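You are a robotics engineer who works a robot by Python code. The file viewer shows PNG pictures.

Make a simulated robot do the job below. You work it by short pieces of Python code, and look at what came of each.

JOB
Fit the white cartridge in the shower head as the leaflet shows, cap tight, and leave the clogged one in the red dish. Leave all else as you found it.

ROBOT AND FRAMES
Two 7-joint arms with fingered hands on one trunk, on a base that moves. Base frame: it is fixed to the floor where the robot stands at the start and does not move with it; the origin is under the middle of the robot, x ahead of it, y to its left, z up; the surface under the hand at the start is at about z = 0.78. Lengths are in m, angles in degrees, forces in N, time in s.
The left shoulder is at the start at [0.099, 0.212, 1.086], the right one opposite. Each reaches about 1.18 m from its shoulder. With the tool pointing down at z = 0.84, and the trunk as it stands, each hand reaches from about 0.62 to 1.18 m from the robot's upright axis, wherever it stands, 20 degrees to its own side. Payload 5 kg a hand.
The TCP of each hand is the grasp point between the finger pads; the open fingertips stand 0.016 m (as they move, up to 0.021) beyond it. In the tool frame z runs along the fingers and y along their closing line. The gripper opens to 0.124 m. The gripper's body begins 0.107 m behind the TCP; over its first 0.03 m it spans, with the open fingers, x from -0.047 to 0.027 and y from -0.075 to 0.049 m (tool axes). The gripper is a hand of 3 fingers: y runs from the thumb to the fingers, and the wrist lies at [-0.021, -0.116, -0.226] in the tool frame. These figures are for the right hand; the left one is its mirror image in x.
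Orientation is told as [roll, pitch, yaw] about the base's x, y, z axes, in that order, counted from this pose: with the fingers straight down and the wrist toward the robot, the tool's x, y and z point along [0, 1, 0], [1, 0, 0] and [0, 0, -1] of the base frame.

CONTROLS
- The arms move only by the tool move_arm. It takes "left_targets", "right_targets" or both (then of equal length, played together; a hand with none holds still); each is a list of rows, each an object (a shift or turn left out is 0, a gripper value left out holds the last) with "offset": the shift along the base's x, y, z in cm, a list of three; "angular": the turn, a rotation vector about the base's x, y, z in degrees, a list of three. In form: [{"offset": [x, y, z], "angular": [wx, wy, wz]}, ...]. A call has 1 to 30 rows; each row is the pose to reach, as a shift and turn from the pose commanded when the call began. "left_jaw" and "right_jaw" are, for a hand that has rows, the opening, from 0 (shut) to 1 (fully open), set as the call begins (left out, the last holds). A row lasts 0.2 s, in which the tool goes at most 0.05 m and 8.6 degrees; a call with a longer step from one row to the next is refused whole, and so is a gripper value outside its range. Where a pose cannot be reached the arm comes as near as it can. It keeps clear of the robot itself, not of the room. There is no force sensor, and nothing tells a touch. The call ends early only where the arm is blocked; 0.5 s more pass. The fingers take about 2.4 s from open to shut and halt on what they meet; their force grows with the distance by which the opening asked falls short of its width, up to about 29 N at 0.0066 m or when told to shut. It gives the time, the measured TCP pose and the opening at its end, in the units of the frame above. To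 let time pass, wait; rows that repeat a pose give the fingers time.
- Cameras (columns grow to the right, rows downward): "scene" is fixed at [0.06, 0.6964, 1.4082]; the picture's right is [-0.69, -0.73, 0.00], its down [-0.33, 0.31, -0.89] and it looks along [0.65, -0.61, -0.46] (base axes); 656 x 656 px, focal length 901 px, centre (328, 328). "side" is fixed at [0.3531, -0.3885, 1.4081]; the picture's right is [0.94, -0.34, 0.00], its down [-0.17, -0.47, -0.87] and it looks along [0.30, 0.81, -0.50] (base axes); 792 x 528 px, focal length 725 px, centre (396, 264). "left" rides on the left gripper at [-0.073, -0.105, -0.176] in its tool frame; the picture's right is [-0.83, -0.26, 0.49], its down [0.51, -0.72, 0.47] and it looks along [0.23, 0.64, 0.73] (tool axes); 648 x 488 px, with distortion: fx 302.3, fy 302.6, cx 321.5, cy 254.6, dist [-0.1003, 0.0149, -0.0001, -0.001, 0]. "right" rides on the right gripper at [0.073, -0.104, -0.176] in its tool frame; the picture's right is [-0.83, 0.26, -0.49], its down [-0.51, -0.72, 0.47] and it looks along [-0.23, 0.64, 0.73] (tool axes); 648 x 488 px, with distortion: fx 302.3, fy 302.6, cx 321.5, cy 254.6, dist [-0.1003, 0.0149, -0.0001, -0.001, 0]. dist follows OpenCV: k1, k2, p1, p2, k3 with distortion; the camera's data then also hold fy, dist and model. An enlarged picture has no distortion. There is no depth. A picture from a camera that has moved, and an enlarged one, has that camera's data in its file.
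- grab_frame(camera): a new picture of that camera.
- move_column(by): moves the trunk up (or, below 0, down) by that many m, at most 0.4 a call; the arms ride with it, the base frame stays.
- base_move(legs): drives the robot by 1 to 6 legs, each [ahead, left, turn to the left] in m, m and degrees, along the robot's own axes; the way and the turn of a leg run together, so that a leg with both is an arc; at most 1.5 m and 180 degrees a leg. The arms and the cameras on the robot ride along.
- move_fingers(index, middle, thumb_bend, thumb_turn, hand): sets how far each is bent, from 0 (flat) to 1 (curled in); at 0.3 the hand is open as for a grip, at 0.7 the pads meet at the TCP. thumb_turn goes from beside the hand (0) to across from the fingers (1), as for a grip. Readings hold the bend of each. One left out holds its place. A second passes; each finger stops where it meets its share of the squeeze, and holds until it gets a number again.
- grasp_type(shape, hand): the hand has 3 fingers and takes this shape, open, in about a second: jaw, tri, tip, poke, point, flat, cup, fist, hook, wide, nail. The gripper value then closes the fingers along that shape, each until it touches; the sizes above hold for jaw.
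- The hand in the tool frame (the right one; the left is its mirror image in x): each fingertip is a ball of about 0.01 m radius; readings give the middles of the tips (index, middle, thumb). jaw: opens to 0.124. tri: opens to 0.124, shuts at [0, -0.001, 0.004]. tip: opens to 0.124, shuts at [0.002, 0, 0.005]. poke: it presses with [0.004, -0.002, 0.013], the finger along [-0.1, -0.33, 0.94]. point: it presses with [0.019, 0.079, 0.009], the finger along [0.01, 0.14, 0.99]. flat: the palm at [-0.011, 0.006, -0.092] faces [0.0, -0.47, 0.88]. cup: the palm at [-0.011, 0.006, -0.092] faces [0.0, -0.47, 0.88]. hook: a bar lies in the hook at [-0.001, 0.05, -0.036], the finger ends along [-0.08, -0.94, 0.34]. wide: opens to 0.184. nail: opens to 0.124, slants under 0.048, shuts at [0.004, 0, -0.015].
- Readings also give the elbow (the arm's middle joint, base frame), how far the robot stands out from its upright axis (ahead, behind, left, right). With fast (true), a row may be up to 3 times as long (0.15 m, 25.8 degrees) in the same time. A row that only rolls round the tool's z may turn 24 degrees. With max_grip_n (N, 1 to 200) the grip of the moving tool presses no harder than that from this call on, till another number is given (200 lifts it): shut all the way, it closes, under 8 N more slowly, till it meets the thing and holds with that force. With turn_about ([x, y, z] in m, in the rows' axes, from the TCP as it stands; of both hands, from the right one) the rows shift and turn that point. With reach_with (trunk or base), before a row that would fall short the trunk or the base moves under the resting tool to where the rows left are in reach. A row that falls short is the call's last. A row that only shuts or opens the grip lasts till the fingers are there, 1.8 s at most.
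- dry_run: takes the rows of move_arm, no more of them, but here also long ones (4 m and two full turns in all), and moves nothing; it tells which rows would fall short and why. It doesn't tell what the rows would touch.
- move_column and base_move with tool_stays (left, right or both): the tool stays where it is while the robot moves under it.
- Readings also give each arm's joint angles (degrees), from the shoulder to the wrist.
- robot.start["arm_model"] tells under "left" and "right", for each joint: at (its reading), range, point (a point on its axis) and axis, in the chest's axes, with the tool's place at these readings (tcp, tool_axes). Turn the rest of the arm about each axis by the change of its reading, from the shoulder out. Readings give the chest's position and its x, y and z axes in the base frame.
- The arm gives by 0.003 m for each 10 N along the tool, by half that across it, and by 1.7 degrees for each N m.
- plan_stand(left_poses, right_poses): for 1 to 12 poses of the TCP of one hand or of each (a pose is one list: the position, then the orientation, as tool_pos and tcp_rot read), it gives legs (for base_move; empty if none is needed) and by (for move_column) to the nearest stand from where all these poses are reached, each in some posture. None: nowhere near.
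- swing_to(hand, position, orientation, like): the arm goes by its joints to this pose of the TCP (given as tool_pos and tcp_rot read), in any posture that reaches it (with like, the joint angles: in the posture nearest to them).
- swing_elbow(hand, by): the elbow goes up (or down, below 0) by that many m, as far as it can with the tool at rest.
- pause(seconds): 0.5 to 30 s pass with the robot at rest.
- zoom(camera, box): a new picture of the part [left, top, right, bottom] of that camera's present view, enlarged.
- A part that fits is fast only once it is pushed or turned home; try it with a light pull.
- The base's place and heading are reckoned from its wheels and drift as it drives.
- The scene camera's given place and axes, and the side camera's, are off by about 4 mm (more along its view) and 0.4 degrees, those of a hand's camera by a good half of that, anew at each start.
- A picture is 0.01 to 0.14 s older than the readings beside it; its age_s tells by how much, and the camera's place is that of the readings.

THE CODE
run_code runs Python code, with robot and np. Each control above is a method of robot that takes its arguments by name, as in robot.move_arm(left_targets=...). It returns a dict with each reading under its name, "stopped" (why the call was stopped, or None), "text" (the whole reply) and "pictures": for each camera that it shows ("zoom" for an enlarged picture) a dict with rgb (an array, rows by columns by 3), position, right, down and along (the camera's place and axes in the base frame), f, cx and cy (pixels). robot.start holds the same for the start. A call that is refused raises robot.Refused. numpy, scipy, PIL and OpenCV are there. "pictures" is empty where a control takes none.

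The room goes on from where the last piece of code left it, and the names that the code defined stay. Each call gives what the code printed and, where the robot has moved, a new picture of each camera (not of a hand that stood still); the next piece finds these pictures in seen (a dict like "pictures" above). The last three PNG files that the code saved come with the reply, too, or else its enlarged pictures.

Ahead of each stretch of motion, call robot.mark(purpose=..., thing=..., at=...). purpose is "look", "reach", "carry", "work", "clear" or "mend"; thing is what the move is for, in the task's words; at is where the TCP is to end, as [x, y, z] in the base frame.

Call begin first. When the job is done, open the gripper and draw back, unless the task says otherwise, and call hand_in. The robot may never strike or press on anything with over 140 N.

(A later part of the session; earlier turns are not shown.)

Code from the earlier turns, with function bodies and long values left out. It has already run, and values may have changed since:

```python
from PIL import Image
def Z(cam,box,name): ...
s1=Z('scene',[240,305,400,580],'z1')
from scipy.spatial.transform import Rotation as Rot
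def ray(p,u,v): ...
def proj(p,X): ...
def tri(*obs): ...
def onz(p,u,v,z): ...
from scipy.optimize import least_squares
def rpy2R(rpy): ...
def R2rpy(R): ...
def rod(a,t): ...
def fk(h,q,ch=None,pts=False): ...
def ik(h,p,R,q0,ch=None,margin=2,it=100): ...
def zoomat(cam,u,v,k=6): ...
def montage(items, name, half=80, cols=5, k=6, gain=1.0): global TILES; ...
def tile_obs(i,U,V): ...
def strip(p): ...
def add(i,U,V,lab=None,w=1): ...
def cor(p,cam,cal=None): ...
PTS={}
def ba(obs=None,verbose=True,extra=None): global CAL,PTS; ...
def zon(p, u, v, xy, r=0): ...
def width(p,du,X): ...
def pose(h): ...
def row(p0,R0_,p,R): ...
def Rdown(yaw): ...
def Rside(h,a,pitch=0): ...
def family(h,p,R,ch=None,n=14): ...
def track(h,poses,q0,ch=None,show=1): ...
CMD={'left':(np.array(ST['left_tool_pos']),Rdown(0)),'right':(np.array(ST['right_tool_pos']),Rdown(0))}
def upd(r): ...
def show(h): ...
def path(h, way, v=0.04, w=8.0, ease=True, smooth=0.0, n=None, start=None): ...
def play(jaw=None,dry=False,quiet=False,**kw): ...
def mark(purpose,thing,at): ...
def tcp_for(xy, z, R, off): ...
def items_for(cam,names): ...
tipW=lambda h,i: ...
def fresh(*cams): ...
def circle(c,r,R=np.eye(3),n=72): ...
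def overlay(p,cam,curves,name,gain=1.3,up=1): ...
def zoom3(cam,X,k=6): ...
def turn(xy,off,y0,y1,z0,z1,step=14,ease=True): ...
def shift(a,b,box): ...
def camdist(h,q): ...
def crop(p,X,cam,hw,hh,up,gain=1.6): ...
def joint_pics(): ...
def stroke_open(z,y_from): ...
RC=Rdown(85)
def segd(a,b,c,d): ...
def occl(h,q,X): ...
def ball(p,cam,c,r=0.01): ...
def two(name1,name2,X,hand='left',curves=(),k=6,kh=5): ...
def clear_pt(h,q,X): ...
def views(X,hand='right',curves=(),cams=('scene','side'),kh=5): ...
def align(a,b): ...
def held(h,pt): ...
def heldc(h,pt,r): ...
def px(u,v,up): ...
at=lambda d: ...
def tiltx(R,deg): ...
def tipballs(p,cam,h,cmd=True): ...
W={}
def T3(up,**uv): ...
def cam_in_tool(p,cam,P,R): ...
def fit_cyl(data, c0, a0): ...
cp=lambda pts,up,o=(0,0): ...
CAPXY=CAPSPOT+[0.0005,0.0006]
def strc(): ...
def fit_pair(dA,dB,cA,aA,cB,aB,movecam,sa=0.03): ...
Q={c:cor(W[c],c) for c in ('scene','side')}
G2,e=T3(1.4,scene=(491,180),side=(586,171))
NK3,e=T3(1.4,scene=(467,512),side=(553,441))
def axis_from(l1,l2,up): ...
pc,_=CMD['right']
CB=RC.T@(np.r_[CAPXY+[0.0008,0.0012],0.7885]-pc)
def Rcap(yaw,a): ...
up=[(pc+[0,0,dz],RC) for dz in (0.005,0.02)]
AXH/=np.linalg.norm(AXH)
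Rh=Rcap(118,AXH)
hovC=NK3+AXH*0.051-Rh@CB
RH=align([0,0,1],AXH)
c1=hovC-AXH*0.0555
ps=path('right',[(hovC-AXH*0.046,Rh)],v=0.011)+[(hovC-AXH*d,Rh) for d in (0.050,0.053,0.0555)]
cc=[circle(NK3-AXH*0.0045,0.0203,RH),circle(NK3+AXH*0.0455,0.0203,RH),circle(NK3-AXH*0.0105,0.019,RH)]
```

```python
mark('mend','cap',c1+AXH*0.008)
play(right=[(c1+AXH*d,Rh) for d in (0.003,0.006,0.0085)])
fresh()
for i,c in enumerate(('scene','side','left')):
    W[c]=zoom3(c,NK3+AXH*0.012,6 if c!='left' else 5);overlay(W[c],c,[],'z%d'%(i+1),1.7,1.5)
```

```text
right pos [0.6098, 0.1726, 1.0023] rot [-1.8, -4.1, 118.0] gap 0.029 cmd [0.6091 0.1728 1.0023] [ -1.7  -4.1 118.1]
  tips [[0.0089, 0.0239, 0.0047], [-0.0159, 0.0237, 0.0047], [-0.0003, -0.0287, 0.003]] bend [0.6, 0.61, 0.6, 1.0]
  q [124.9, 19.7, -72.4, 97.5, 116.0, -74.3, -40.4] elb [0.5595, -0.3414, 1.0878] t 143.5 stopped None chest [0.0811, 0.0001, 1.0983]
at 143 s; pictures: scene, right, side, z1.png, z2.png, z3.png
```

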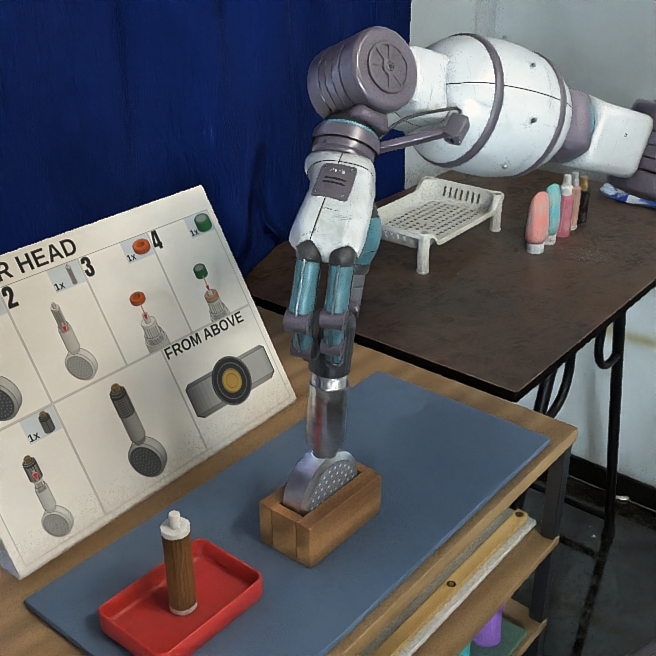

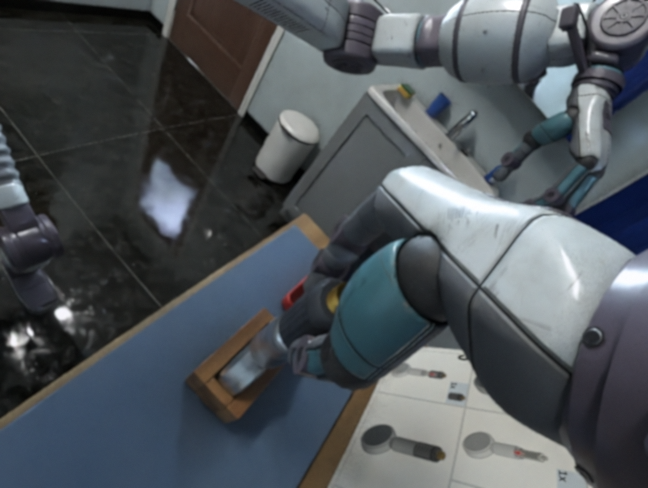

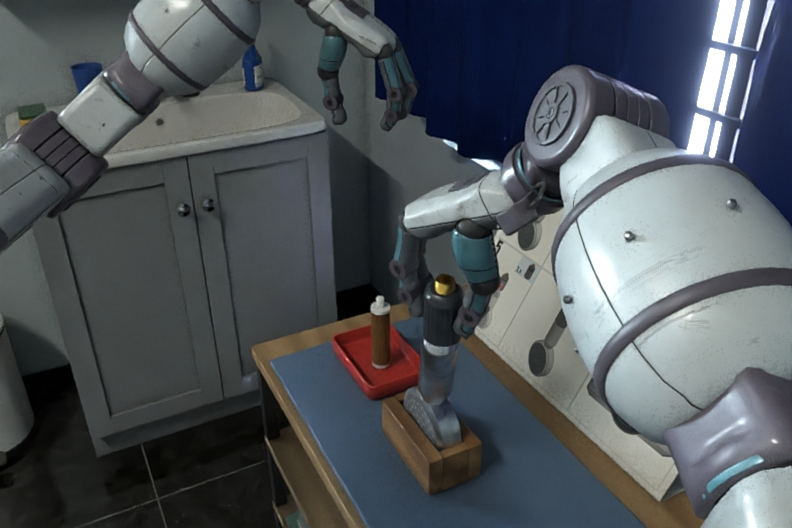

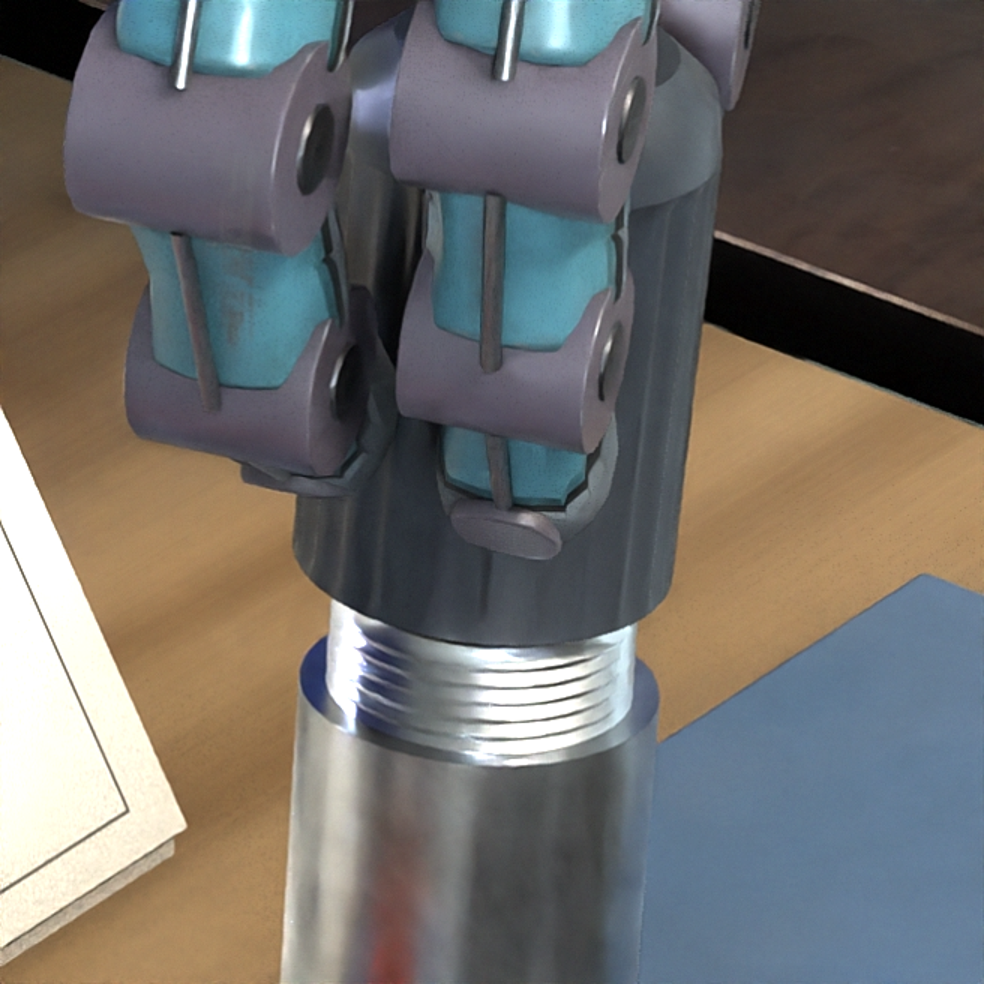

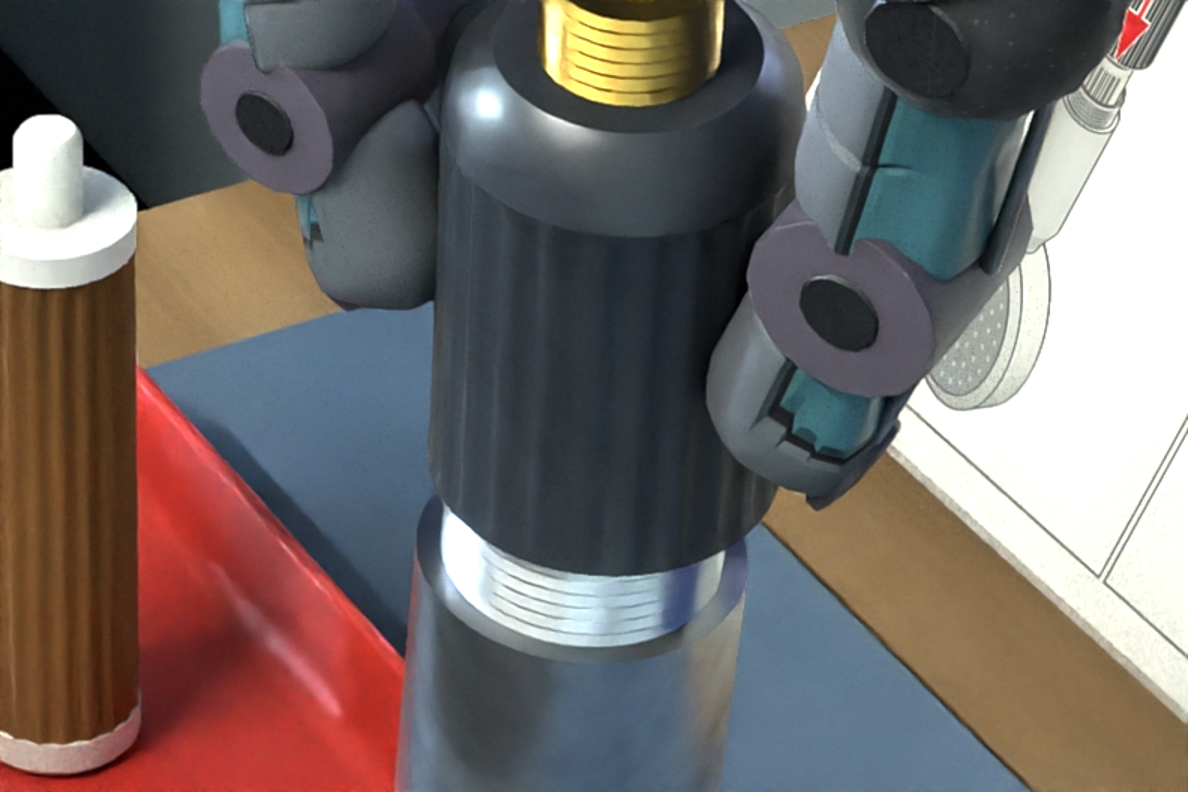

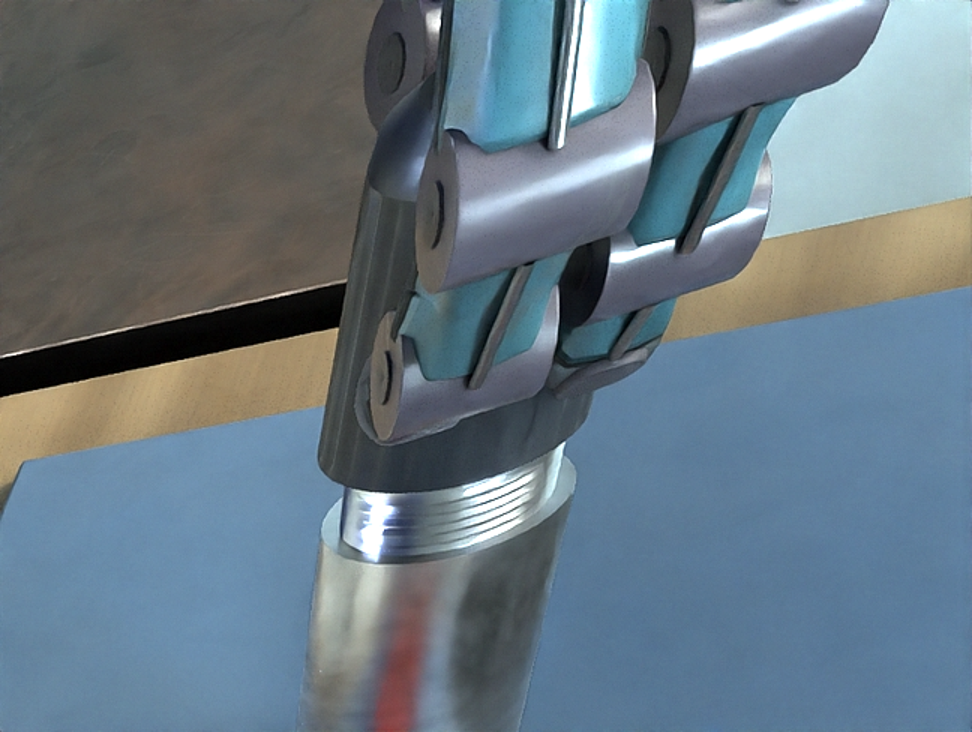

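```python
def fit_body(circs,sils,c0,a0):
    Bq=align([0,0,1],a0)
    def res(x):
        a=Bq@np.array([x[3],x[4],1.]);a/=np.linalg.norm(a);r=[]
        for q,pts,rad,off in circs:
            c=x[:3]+a*off;uv=proj(q,circle(c,rad+x[5],align([0,0,1],a),1440));sc=((c-q['position'])@q['along'])/q['f']
            for pt in pts:
                i=np.linalg.norm(uv-pt,axis=1).argmin();tg=uv[(i+1)%1439]-uv[(i-1)%1439];tg/=np.linalg.norm(tg)
                r.append(((pt-uv[i])@[tg[1],-tg[0]])*sc*1000)
        for q,pts,rad in sils:
            for pt in pts:
                o,d=ray(q,*pt);n=np.cross(d,a);n/=np.linalg.norm(n);r.append((abs((x[:3]-o)@n)-rad-x[5])*1000)
        return np.r_[r,x[5]/0.003]
    s=least_squares(res,np.r_[c0,0,0,0],x_scale=[.001]*3+[.05]*2+[.001])
    a=Bq@np.array([s.x[3],s.x[4],1.]);return s.x[:3],a/np.linalg.norm(a),round(s.x[5]*1000,2),round(np.sqrt(np.mean(s.fun**2)),2)
Q={c:cor(W[c],c) for c in W};u=1.5
capc,capa,dr,e=fit_body([(Q['scene'],cp([(305,575),(345,607),(420,634),(500,645),(580,638),(640,620),(665,598)],u),0.0203,0),
  (Q['side'],cp([(440,492),(480,540),(550,568),(610,576),(680,567),(740,538),(770,505)],u),0.0203,0),
  (Q['side'],cp([(460,170),(520,212),(600,234),(660,236),(740,218)],u),0.0203,0.05)],
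  [(Q['scene'],cp([(297,500),(293,540),(718,190),(700,360),(685,480),(672,575)],u),0.0203),(Q['side'],cp([(440,180),(435,300),(428,450)],u),0.0203)],NK3+AXH*0.004,AXH)
print('cap',capc,capa,dr,e)
hc,ha,dr,e=fit_body([(Q['scene'],cp([(300,690),(330,725),(400,755),(480,767),(560,762),(630,737),(658,705)],u),0.0192,0),
  (Q['side'],cp([(417,550),(450,606),(520,647),(600,662),(680,646),(735,605)],u),0.0192,0)],
  [(Q['scene'],cp([(296,730),(281,980),(657,740),(638,980)],u),0.0192),(Q['side'],cp([(412,600),(396,785),(743,620),(722,785)],u),0.0192)],NK3-AXH*0.011,AXH)
print('handle',hc,ha,dr,e)
d=capc-hc;print('cap foot off axis',d-(d@ha)*ha,'gap',d@ha,'tilt',np.degrees(np.arccos(capa@ha)))
Rc_,Rh_=align([0,0,1],capa),align([0,0,1],ha)
cc=[circle(capc,0.0203,Rc_),circle(capc+capa*.05,0.0203,Rc_),circle(hc,0.0192,Rh_),circle(hc,0.0163,Rh_),circle(hc-ha*0.03,0.0192,Rh_)]
for i,c in enumerate(('scene','side','left')): overlay(W[c],c,cc,'z%d'%(i+1),1.7,1.2)
```

```text
cap [0.6128 0.1761 0.97  ] [-0.03   -0.1113  0.9933] 0.1 0.14
handle [0.6114 0.178  0.9555] [ 0.0148 -0.0927  0.9956] 0.25 0.08
cap foot off axis [ 0.0012 -0.0006 -0.0001] gap 0.01454322343335689 tilt 2.7786567649744094
at 143 s; pictures: z1.png, z2.png, z3.png
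```

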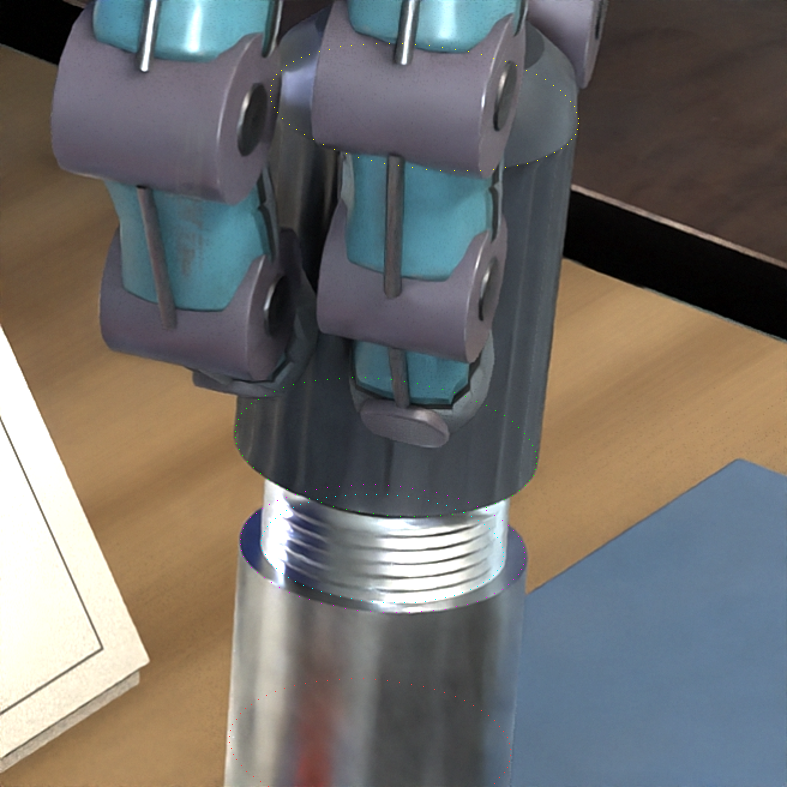

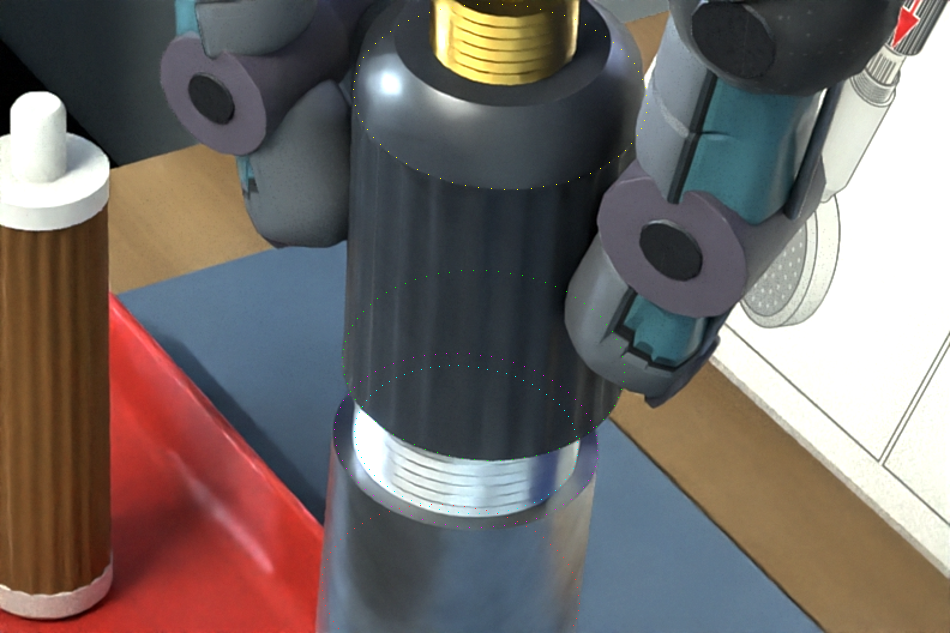

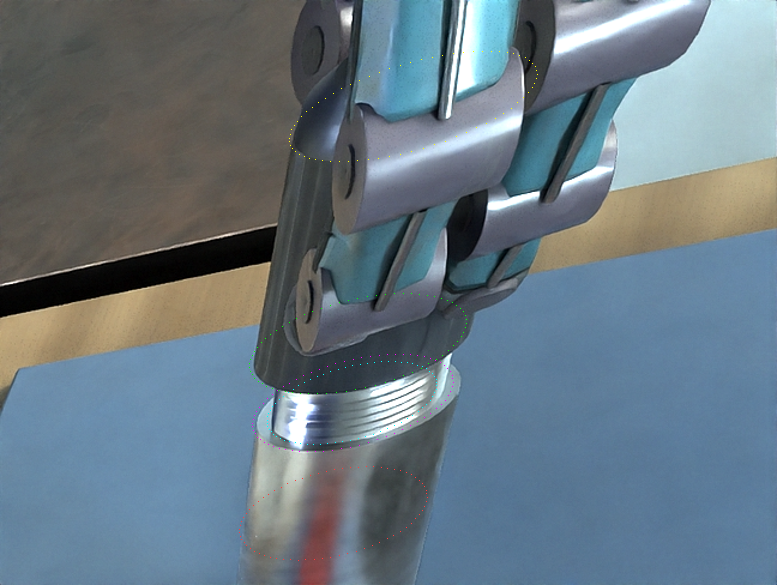

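```python
p,R=CMD['right']
CB=R.T@(capc-p);CA=R.T@capa
Rh=align(capa,ha)@R
atc=lambda g:(hc+ha*g-Rh@CB,Rh)
play(right=path('right',[atc(0.0130)],n=3))
fresh()
cc=[circle(hc+ha*0.013,0.0204,Rh_),circle(hc+ha*.063,0.0204,Rh_),circle(hc,0.0194,Rh_),circle(hc,0.0163,Rh_)]
for i,c in enumerate(('scene','side')):
    W[c]=zoom3(c,NK3+AXH*0.012,6);overlay(W[c],c,cc,'z%d'%(i+1),1.7,1.5)
```

```text
right pos [0.6114, 0.1738, 1.0011] rot [0.8, -4.2, 117.9] gap 0.0297 cmd [0.6093 0.1742 1.001 ] [  1.   -4.3 118.1]
  tips [[0.0094, 0.0254, 0.0048], [-0.0149, 0.0254, 0.0053], [0.0002, -0.0277, 0.0041]] bend [0.6, 0.6, 0.6, 1.0]
  q [124.7, 18.7, -72.5, 95.6, 117.6, -75.8, -40.2] elb [0.5638, -0.3332, 1.0878] t 144.3 stopped None chest [0.0812, 0.0001, 1.0984]
at 144 s; pictures: scene, side, z1.png, z2.png
```

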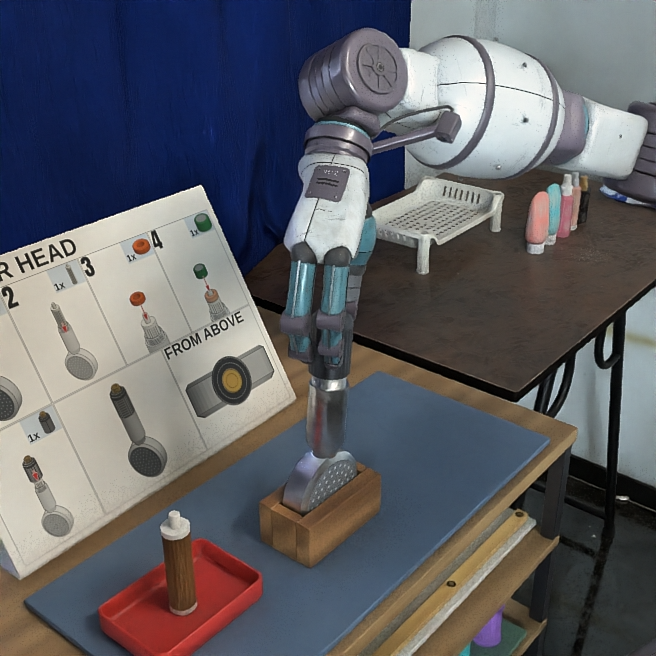

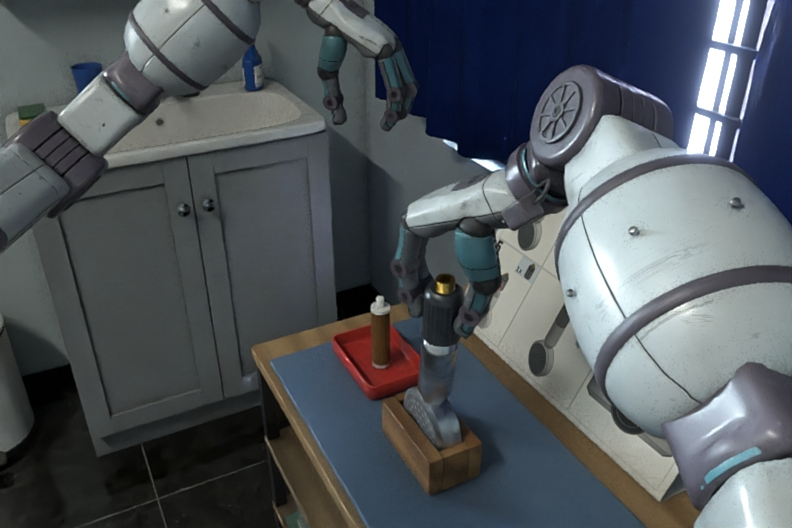

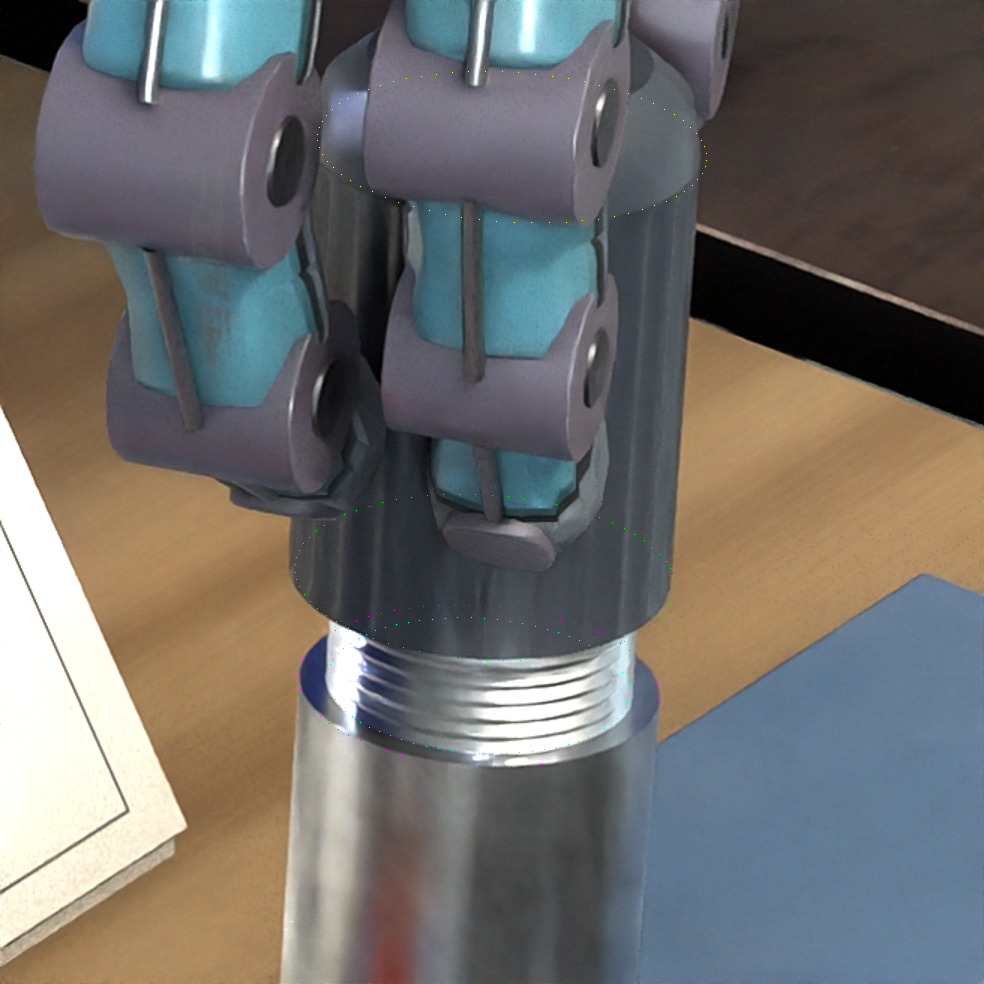

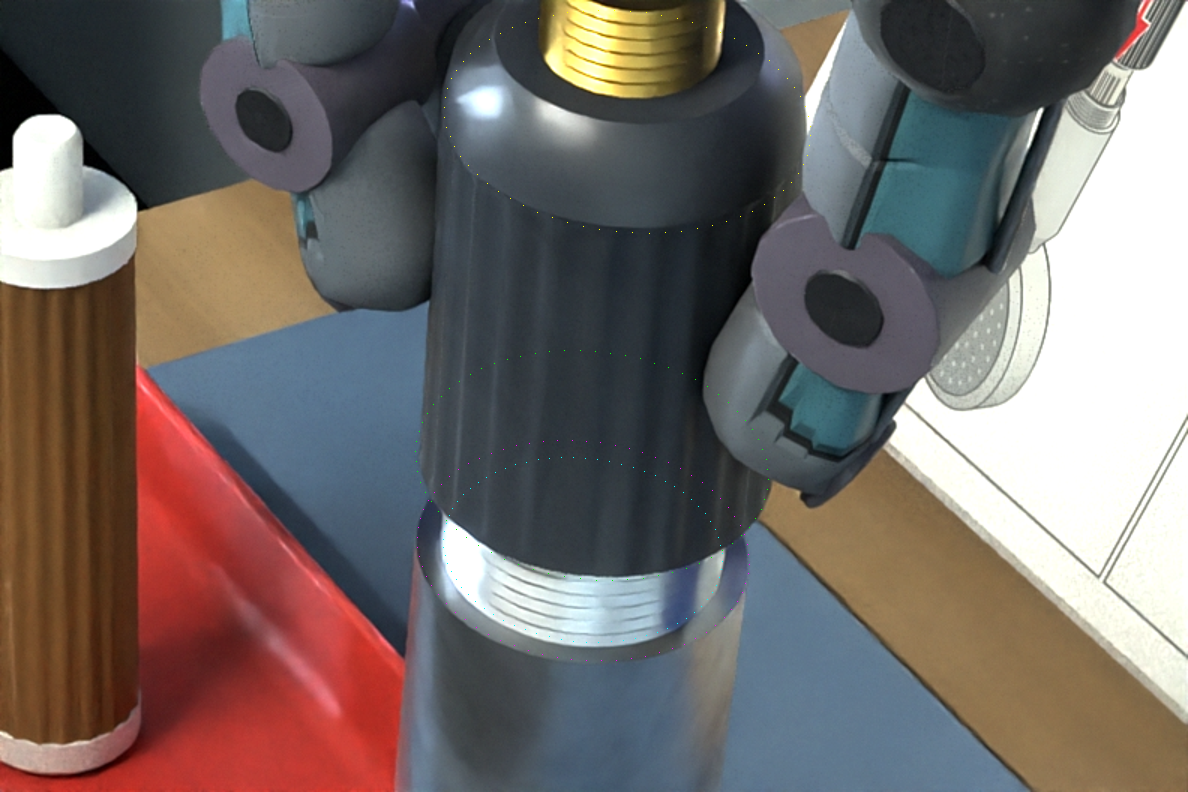

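```python
mark('carry','cap',atc(0.0055)[0])
play(right=[atc(g) for g in (0.0115,0.010,0.0085,0.007,0.0055)])
fresh()
cc=[circle(hc+ha*0.0055,0.0204,Rh_),circle(hc+ha*.0555,0.0204,Rh_),circle(hc,0.0194,Rh_),circle(hc,0.0163,Rh_)]
for i,c in enumerate(('scene','side')):
    W[c]=zoom3(c,NK3+AXH*0.012,6);overlay(W[c],c,cc,'z%d'%(i+1),1.7,1.5)
```

```text
right pos [0.611, 0.1749, 0.994] rot [1.0, -4.4, 117.9] gap 0.0297 cmd [0.6092 0.1749 0.9935] [  1.   -4.3 118.1]
  tips [[0.0094, 0.0254, 0.0048], [-0.0149, 0.0254, 0.0053], [0.0002, -0.0277, 0.0041]] bend [0.6, 0.6, 0.6, 1.0]
  q [124.1, 18.8, -72.6, 95.8, 117.2, -75.5, -40.2] elb [0.5614, -0.3309, 1.0793] t 145.5 stopped None chest [0.0811, 0.0002, 1.0984]
at 146 s; pictures: scene, right, side, z1.png, z2.png
```

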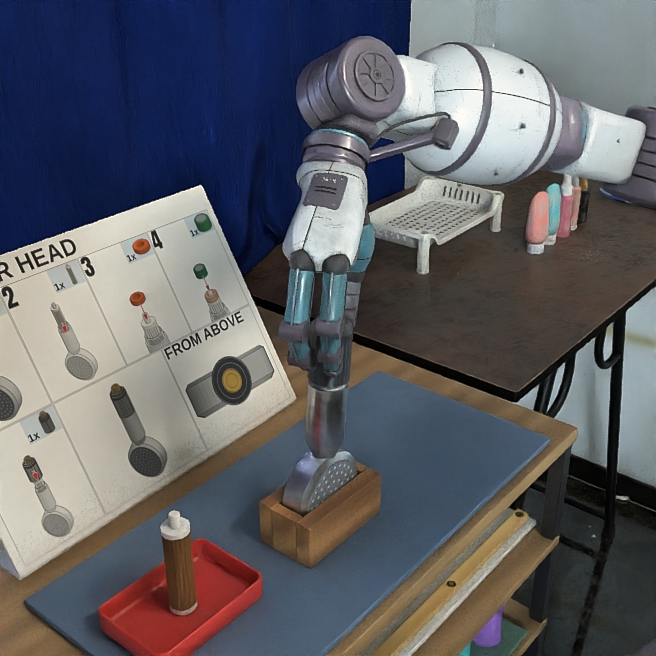

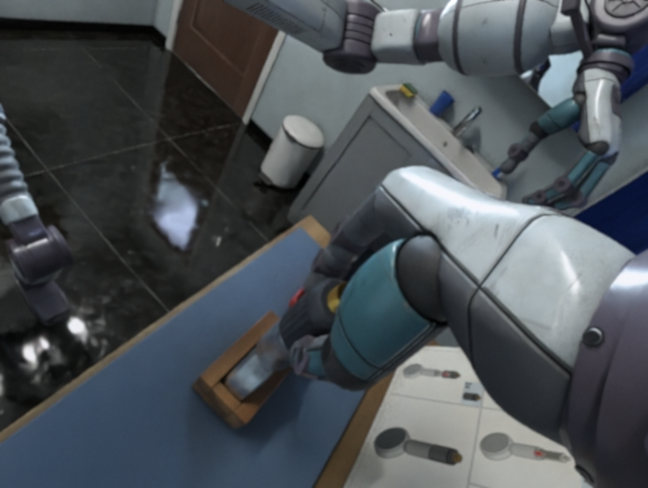

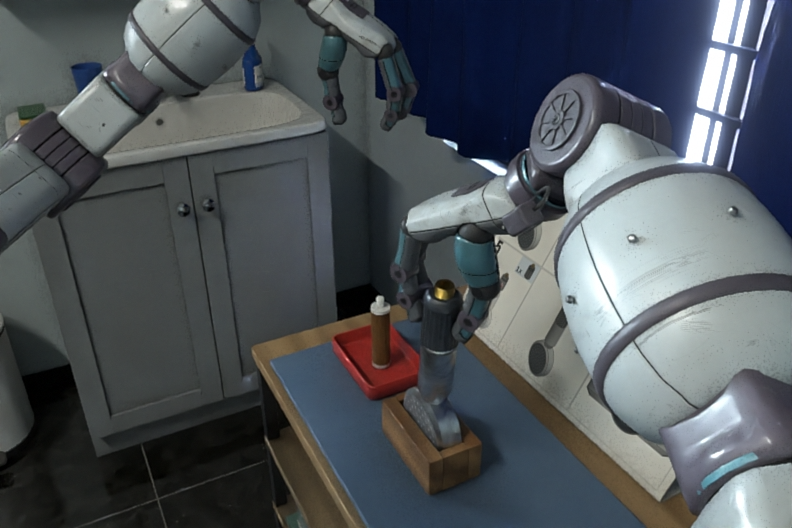

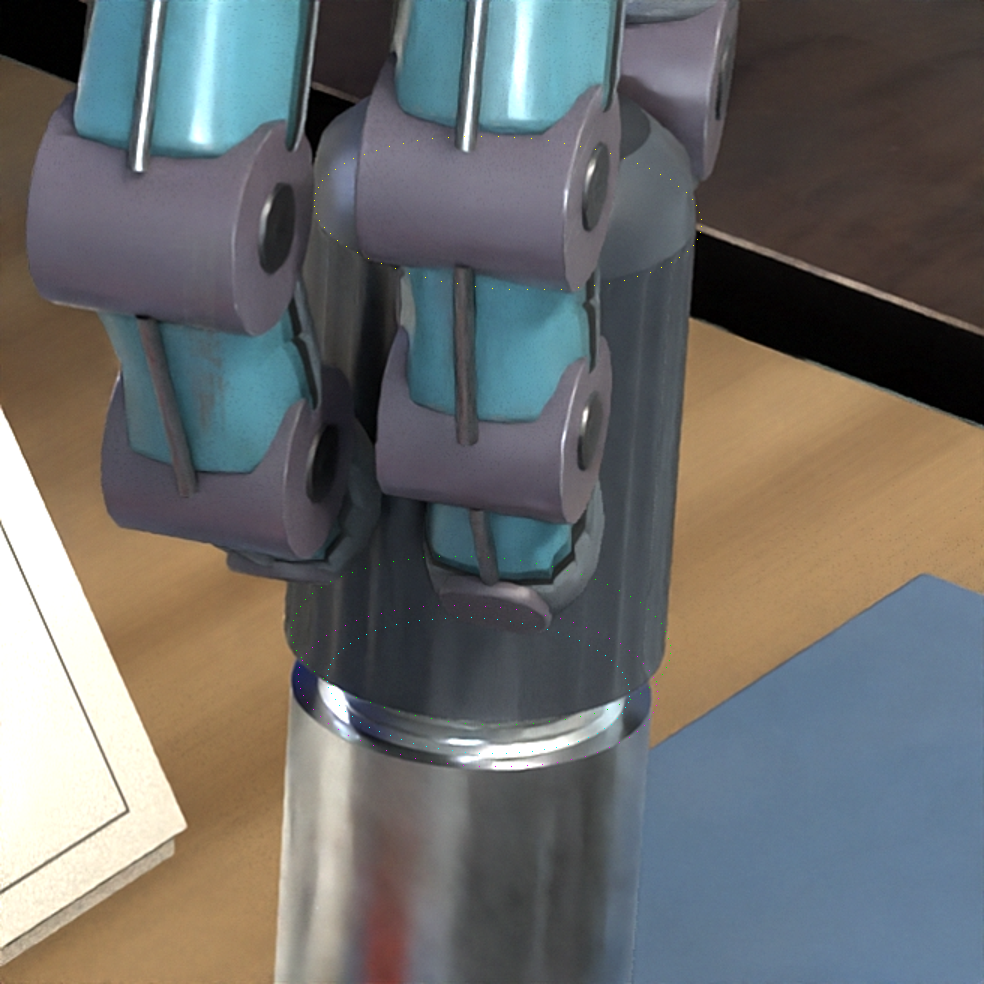

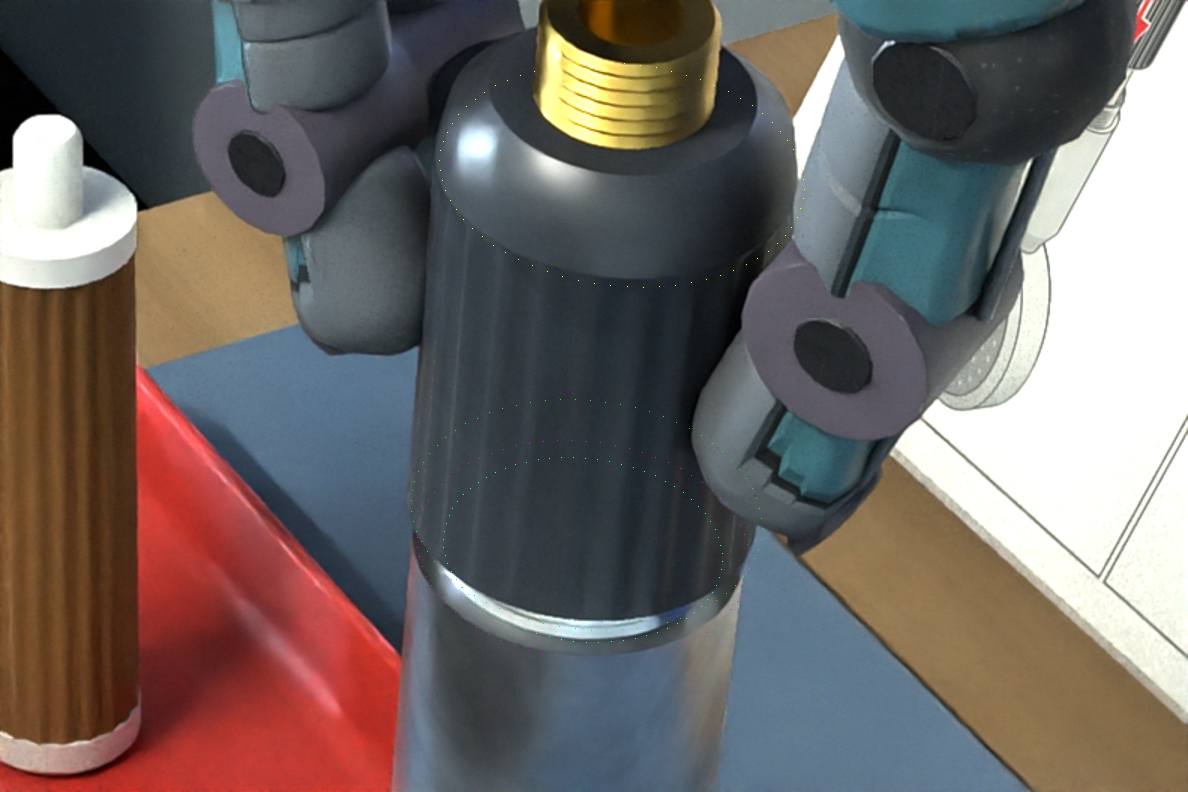

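```python
H=PTS['brass'][:2].copy();ZS=0.9565
Rup=align(ha,[0,0,1])@Rh
def ease(n,a=0.2):
    t=np.arange(1,n+1)/n;return np.where(t<a,t*t/(2*a),np.where(t>1-a,(1-a)-(1-t)**2/(2*a),t-a/2))/(1-a)
ps=[]
for s in ease(19):
    b=np.clip((s-0.3)/0.65,0,1);b=b*b*(3-2*b)
    a=ha*(1-b)+np.array([0,0,1.])*b;a/=np.linalg.norm(a)
    g=0.0055-0.0012*min(1,s/0.1)-0.0011*s
    f=hc*(1-b)+np.r_[H,ZS]*b+a*g
    R=align([0,0,1],a)@Rot.from_rotvec([0,0,np.radians(-188*s)]).as_matrix()@Rup
    ps.append((f-R@CB,R))
steps=[np.degrees(Rot.from_matrix(b[1]@a[1].T).as_rotvec()@(np.eye(3)-np.outer(b[1][:,2],b[1][:,2]))) for a,b in zip(ps[:-1],ps[1:])]
print('off-roll per row',np.round([np.linalg.norm(s) for s in steps],2))
print(ps[-1][0],R2rpy(ps[-1][1]))
mark('work','cap',ps[-1][0])
try:
    play(right=ps,max_grip_n=16)
except robot.Refused as e: print('refused',e)
def gap_pics(name='z2'):
    fresh();X=np.r_[H,0.958];im=Image.new('RGB',(900,1080))
    im.paste(crop(zoom3('scene',X),X,'scene',150,90,3),(0,0));im.paste(crop(zoom3('left',X),X,'left',150,90,3,1.3),(0,540));im.save(name+'.png')
    b=Z('scene',[240,305,400,580],'z1');print('block',shift(s1,b,(170,500,340,640)),'head',shift(s1,b,(310,385,400,450)))
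gap_pics()
```

```text
off-roll per row [0.25 0.41 0.57 0.63 0.63 0.58 0.42 0.47 0.66 0.84 0.98 1.05 1.06 0.98
 0.76 0.44 0.25 0.08]
[0.6121 0.1868 0.9923] [  2.8037   0.7613 -69.9427]
right pos [0.6124, 0.1871, 0.9924] rot [2.7, 1.1, -69.9] gap 0.0288 cmd [0.6121 0.1868 0.9923] [  2.8   0.8 -69.9]
  tips [[0.0085, 0.024, 0.0049], [-0.0155, 0.0242, 0.0042], [0.0002, -0.0277, 0.0041]] bend [0.6, 0.61, 0.6, 1.0]
  q [151.5, -2.3, -98.4, 94.5, 101.5, -113.0, 162.0] elb [0.5333, -0.1577, 1.2848] t 149.6 stopped None chest [0.0822, -0.0005, 1.0984]
block (array([0.05, 0.12], dtype=float32), 0.982) head (array([-3.2 ,  0.06], dtype=float32), 0.925)
at 150 s; pictures: scene, right, side, z2.png, z1.png
```

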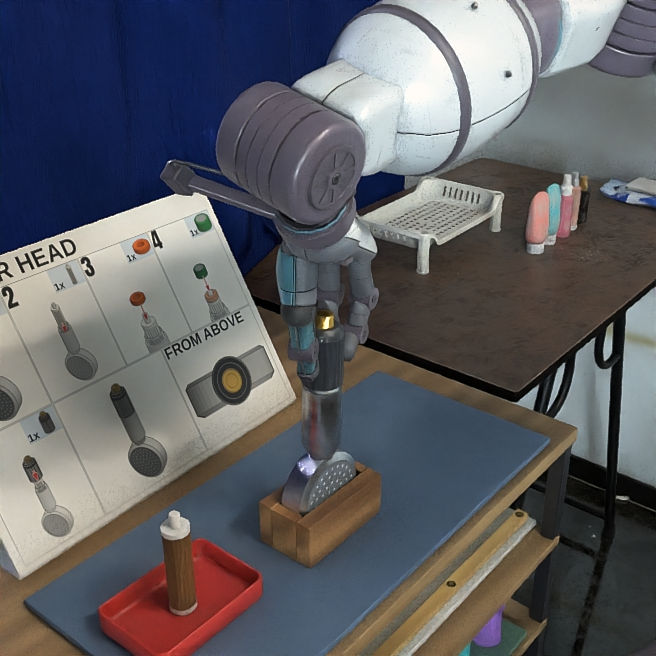

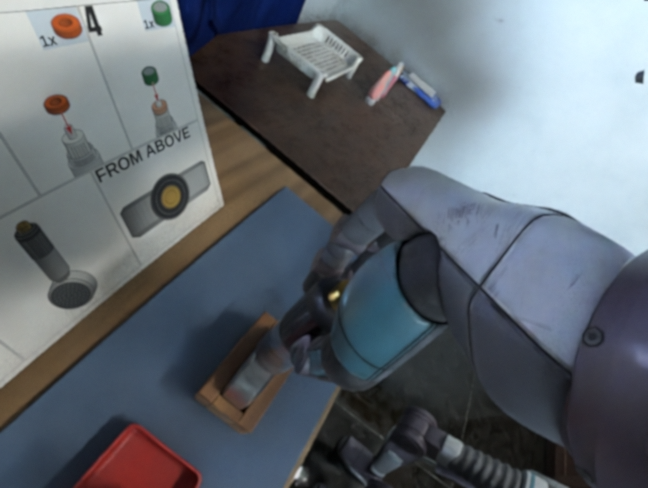

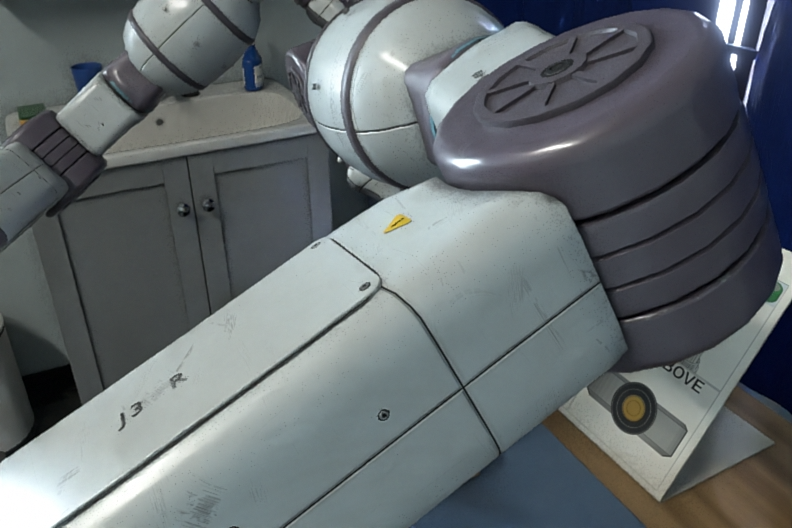

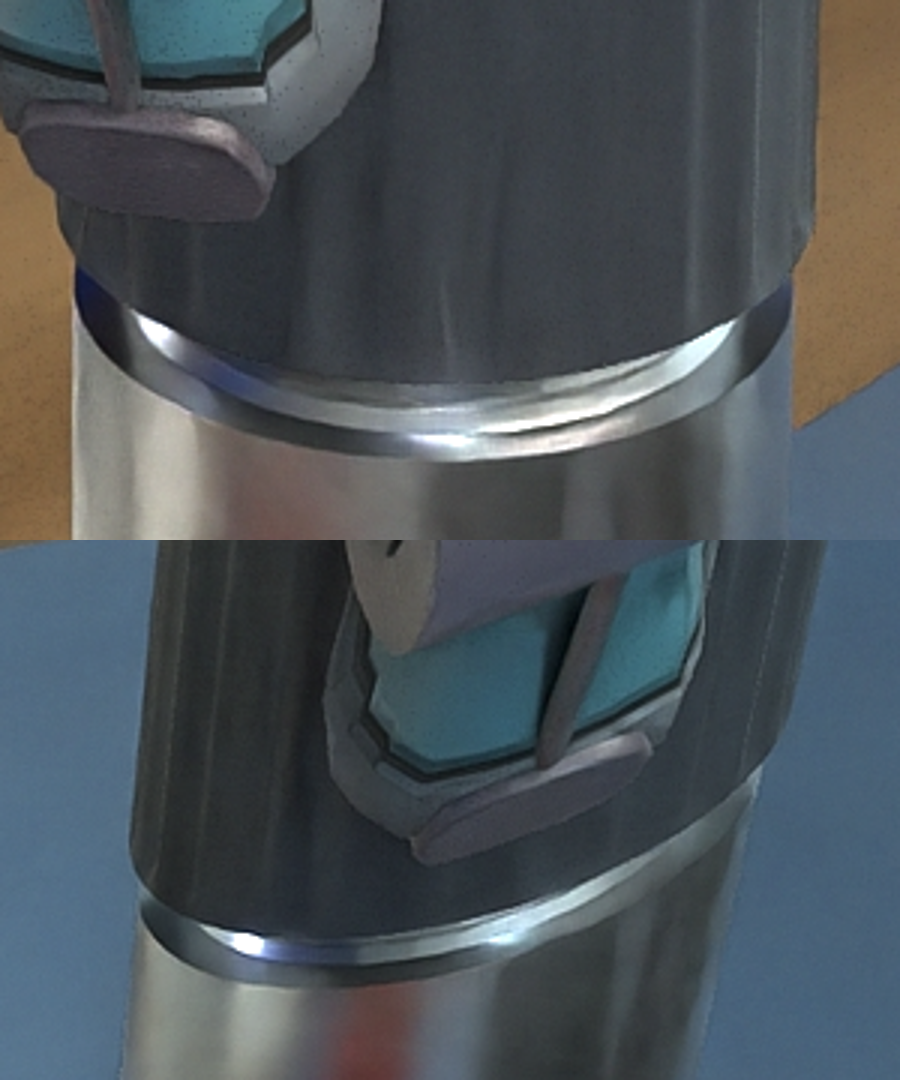

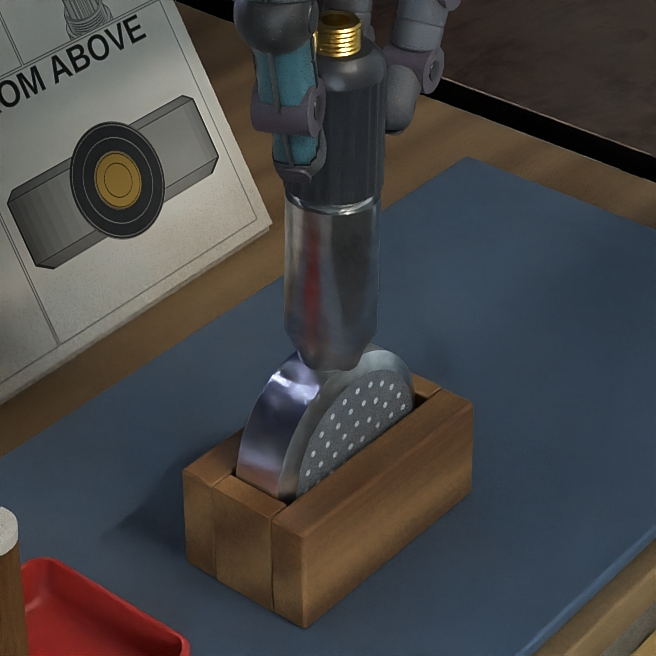

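```python
OFFC=np.array([-0.002,-0.001])
def swing_back(z,xy,jaw=0.62,y_to=122):
    p,R=CMD['right'];y0=R2rpy(R)[2]
    mark('reach','cap',tcp_for(xy,z,Rdown(y_to),OFFC))
    play(right=[(tcp_for(xy,z,Rdown(y0),OFFC),Rdown(y0))]*3,jaw=jaw,quiet=True)
    play(right=turn(xy,OFFC,y0,y_to,z,z,step=18),quiet=True)
swing_back(0.9925,H);show('right')
fresh()
cc=[circle(np.r_[H,ZS+0.005],0.0204),circle(np.r_[H,ZS+0.055],0.0204),circle(np.r_[H,ZS],0.0194),circle(np.r_[H,ZS+0.076],0.0101)]
for i,c in enumerate(('scene','side')):
    W[c]=zoom3(c,np.r_[H,0.988],5.5);overlay(W[c],c,cc,'z%d'%(i+1),1.7,1.3)
```

```text
right pos [0.6092, 0.1885, 0.9915] rot [-0.2, -0.2, 121.9] gap 0.0776 cmd [0.6073 0.1873 0.9925] [  0.   0. 122.]
  tips [[0.0091, 0.0475, 0.0056], [-0.0154, 0.0482, 0.0046], [-0.001, -0.0496, 0.0046]] bend [0.45, 0.45, 0.45, 0.99]
  q [129.5, 16.6, -78.1, 94.3, 119.5, -75.1, -44.1] elb [0.567, -0.3163, 1.1182] t 153.9 stopped None chest [0.0845, 0.0008, 1.0963]
at 154 s; pictures: scene, right, side, z1.png, z2.png
```

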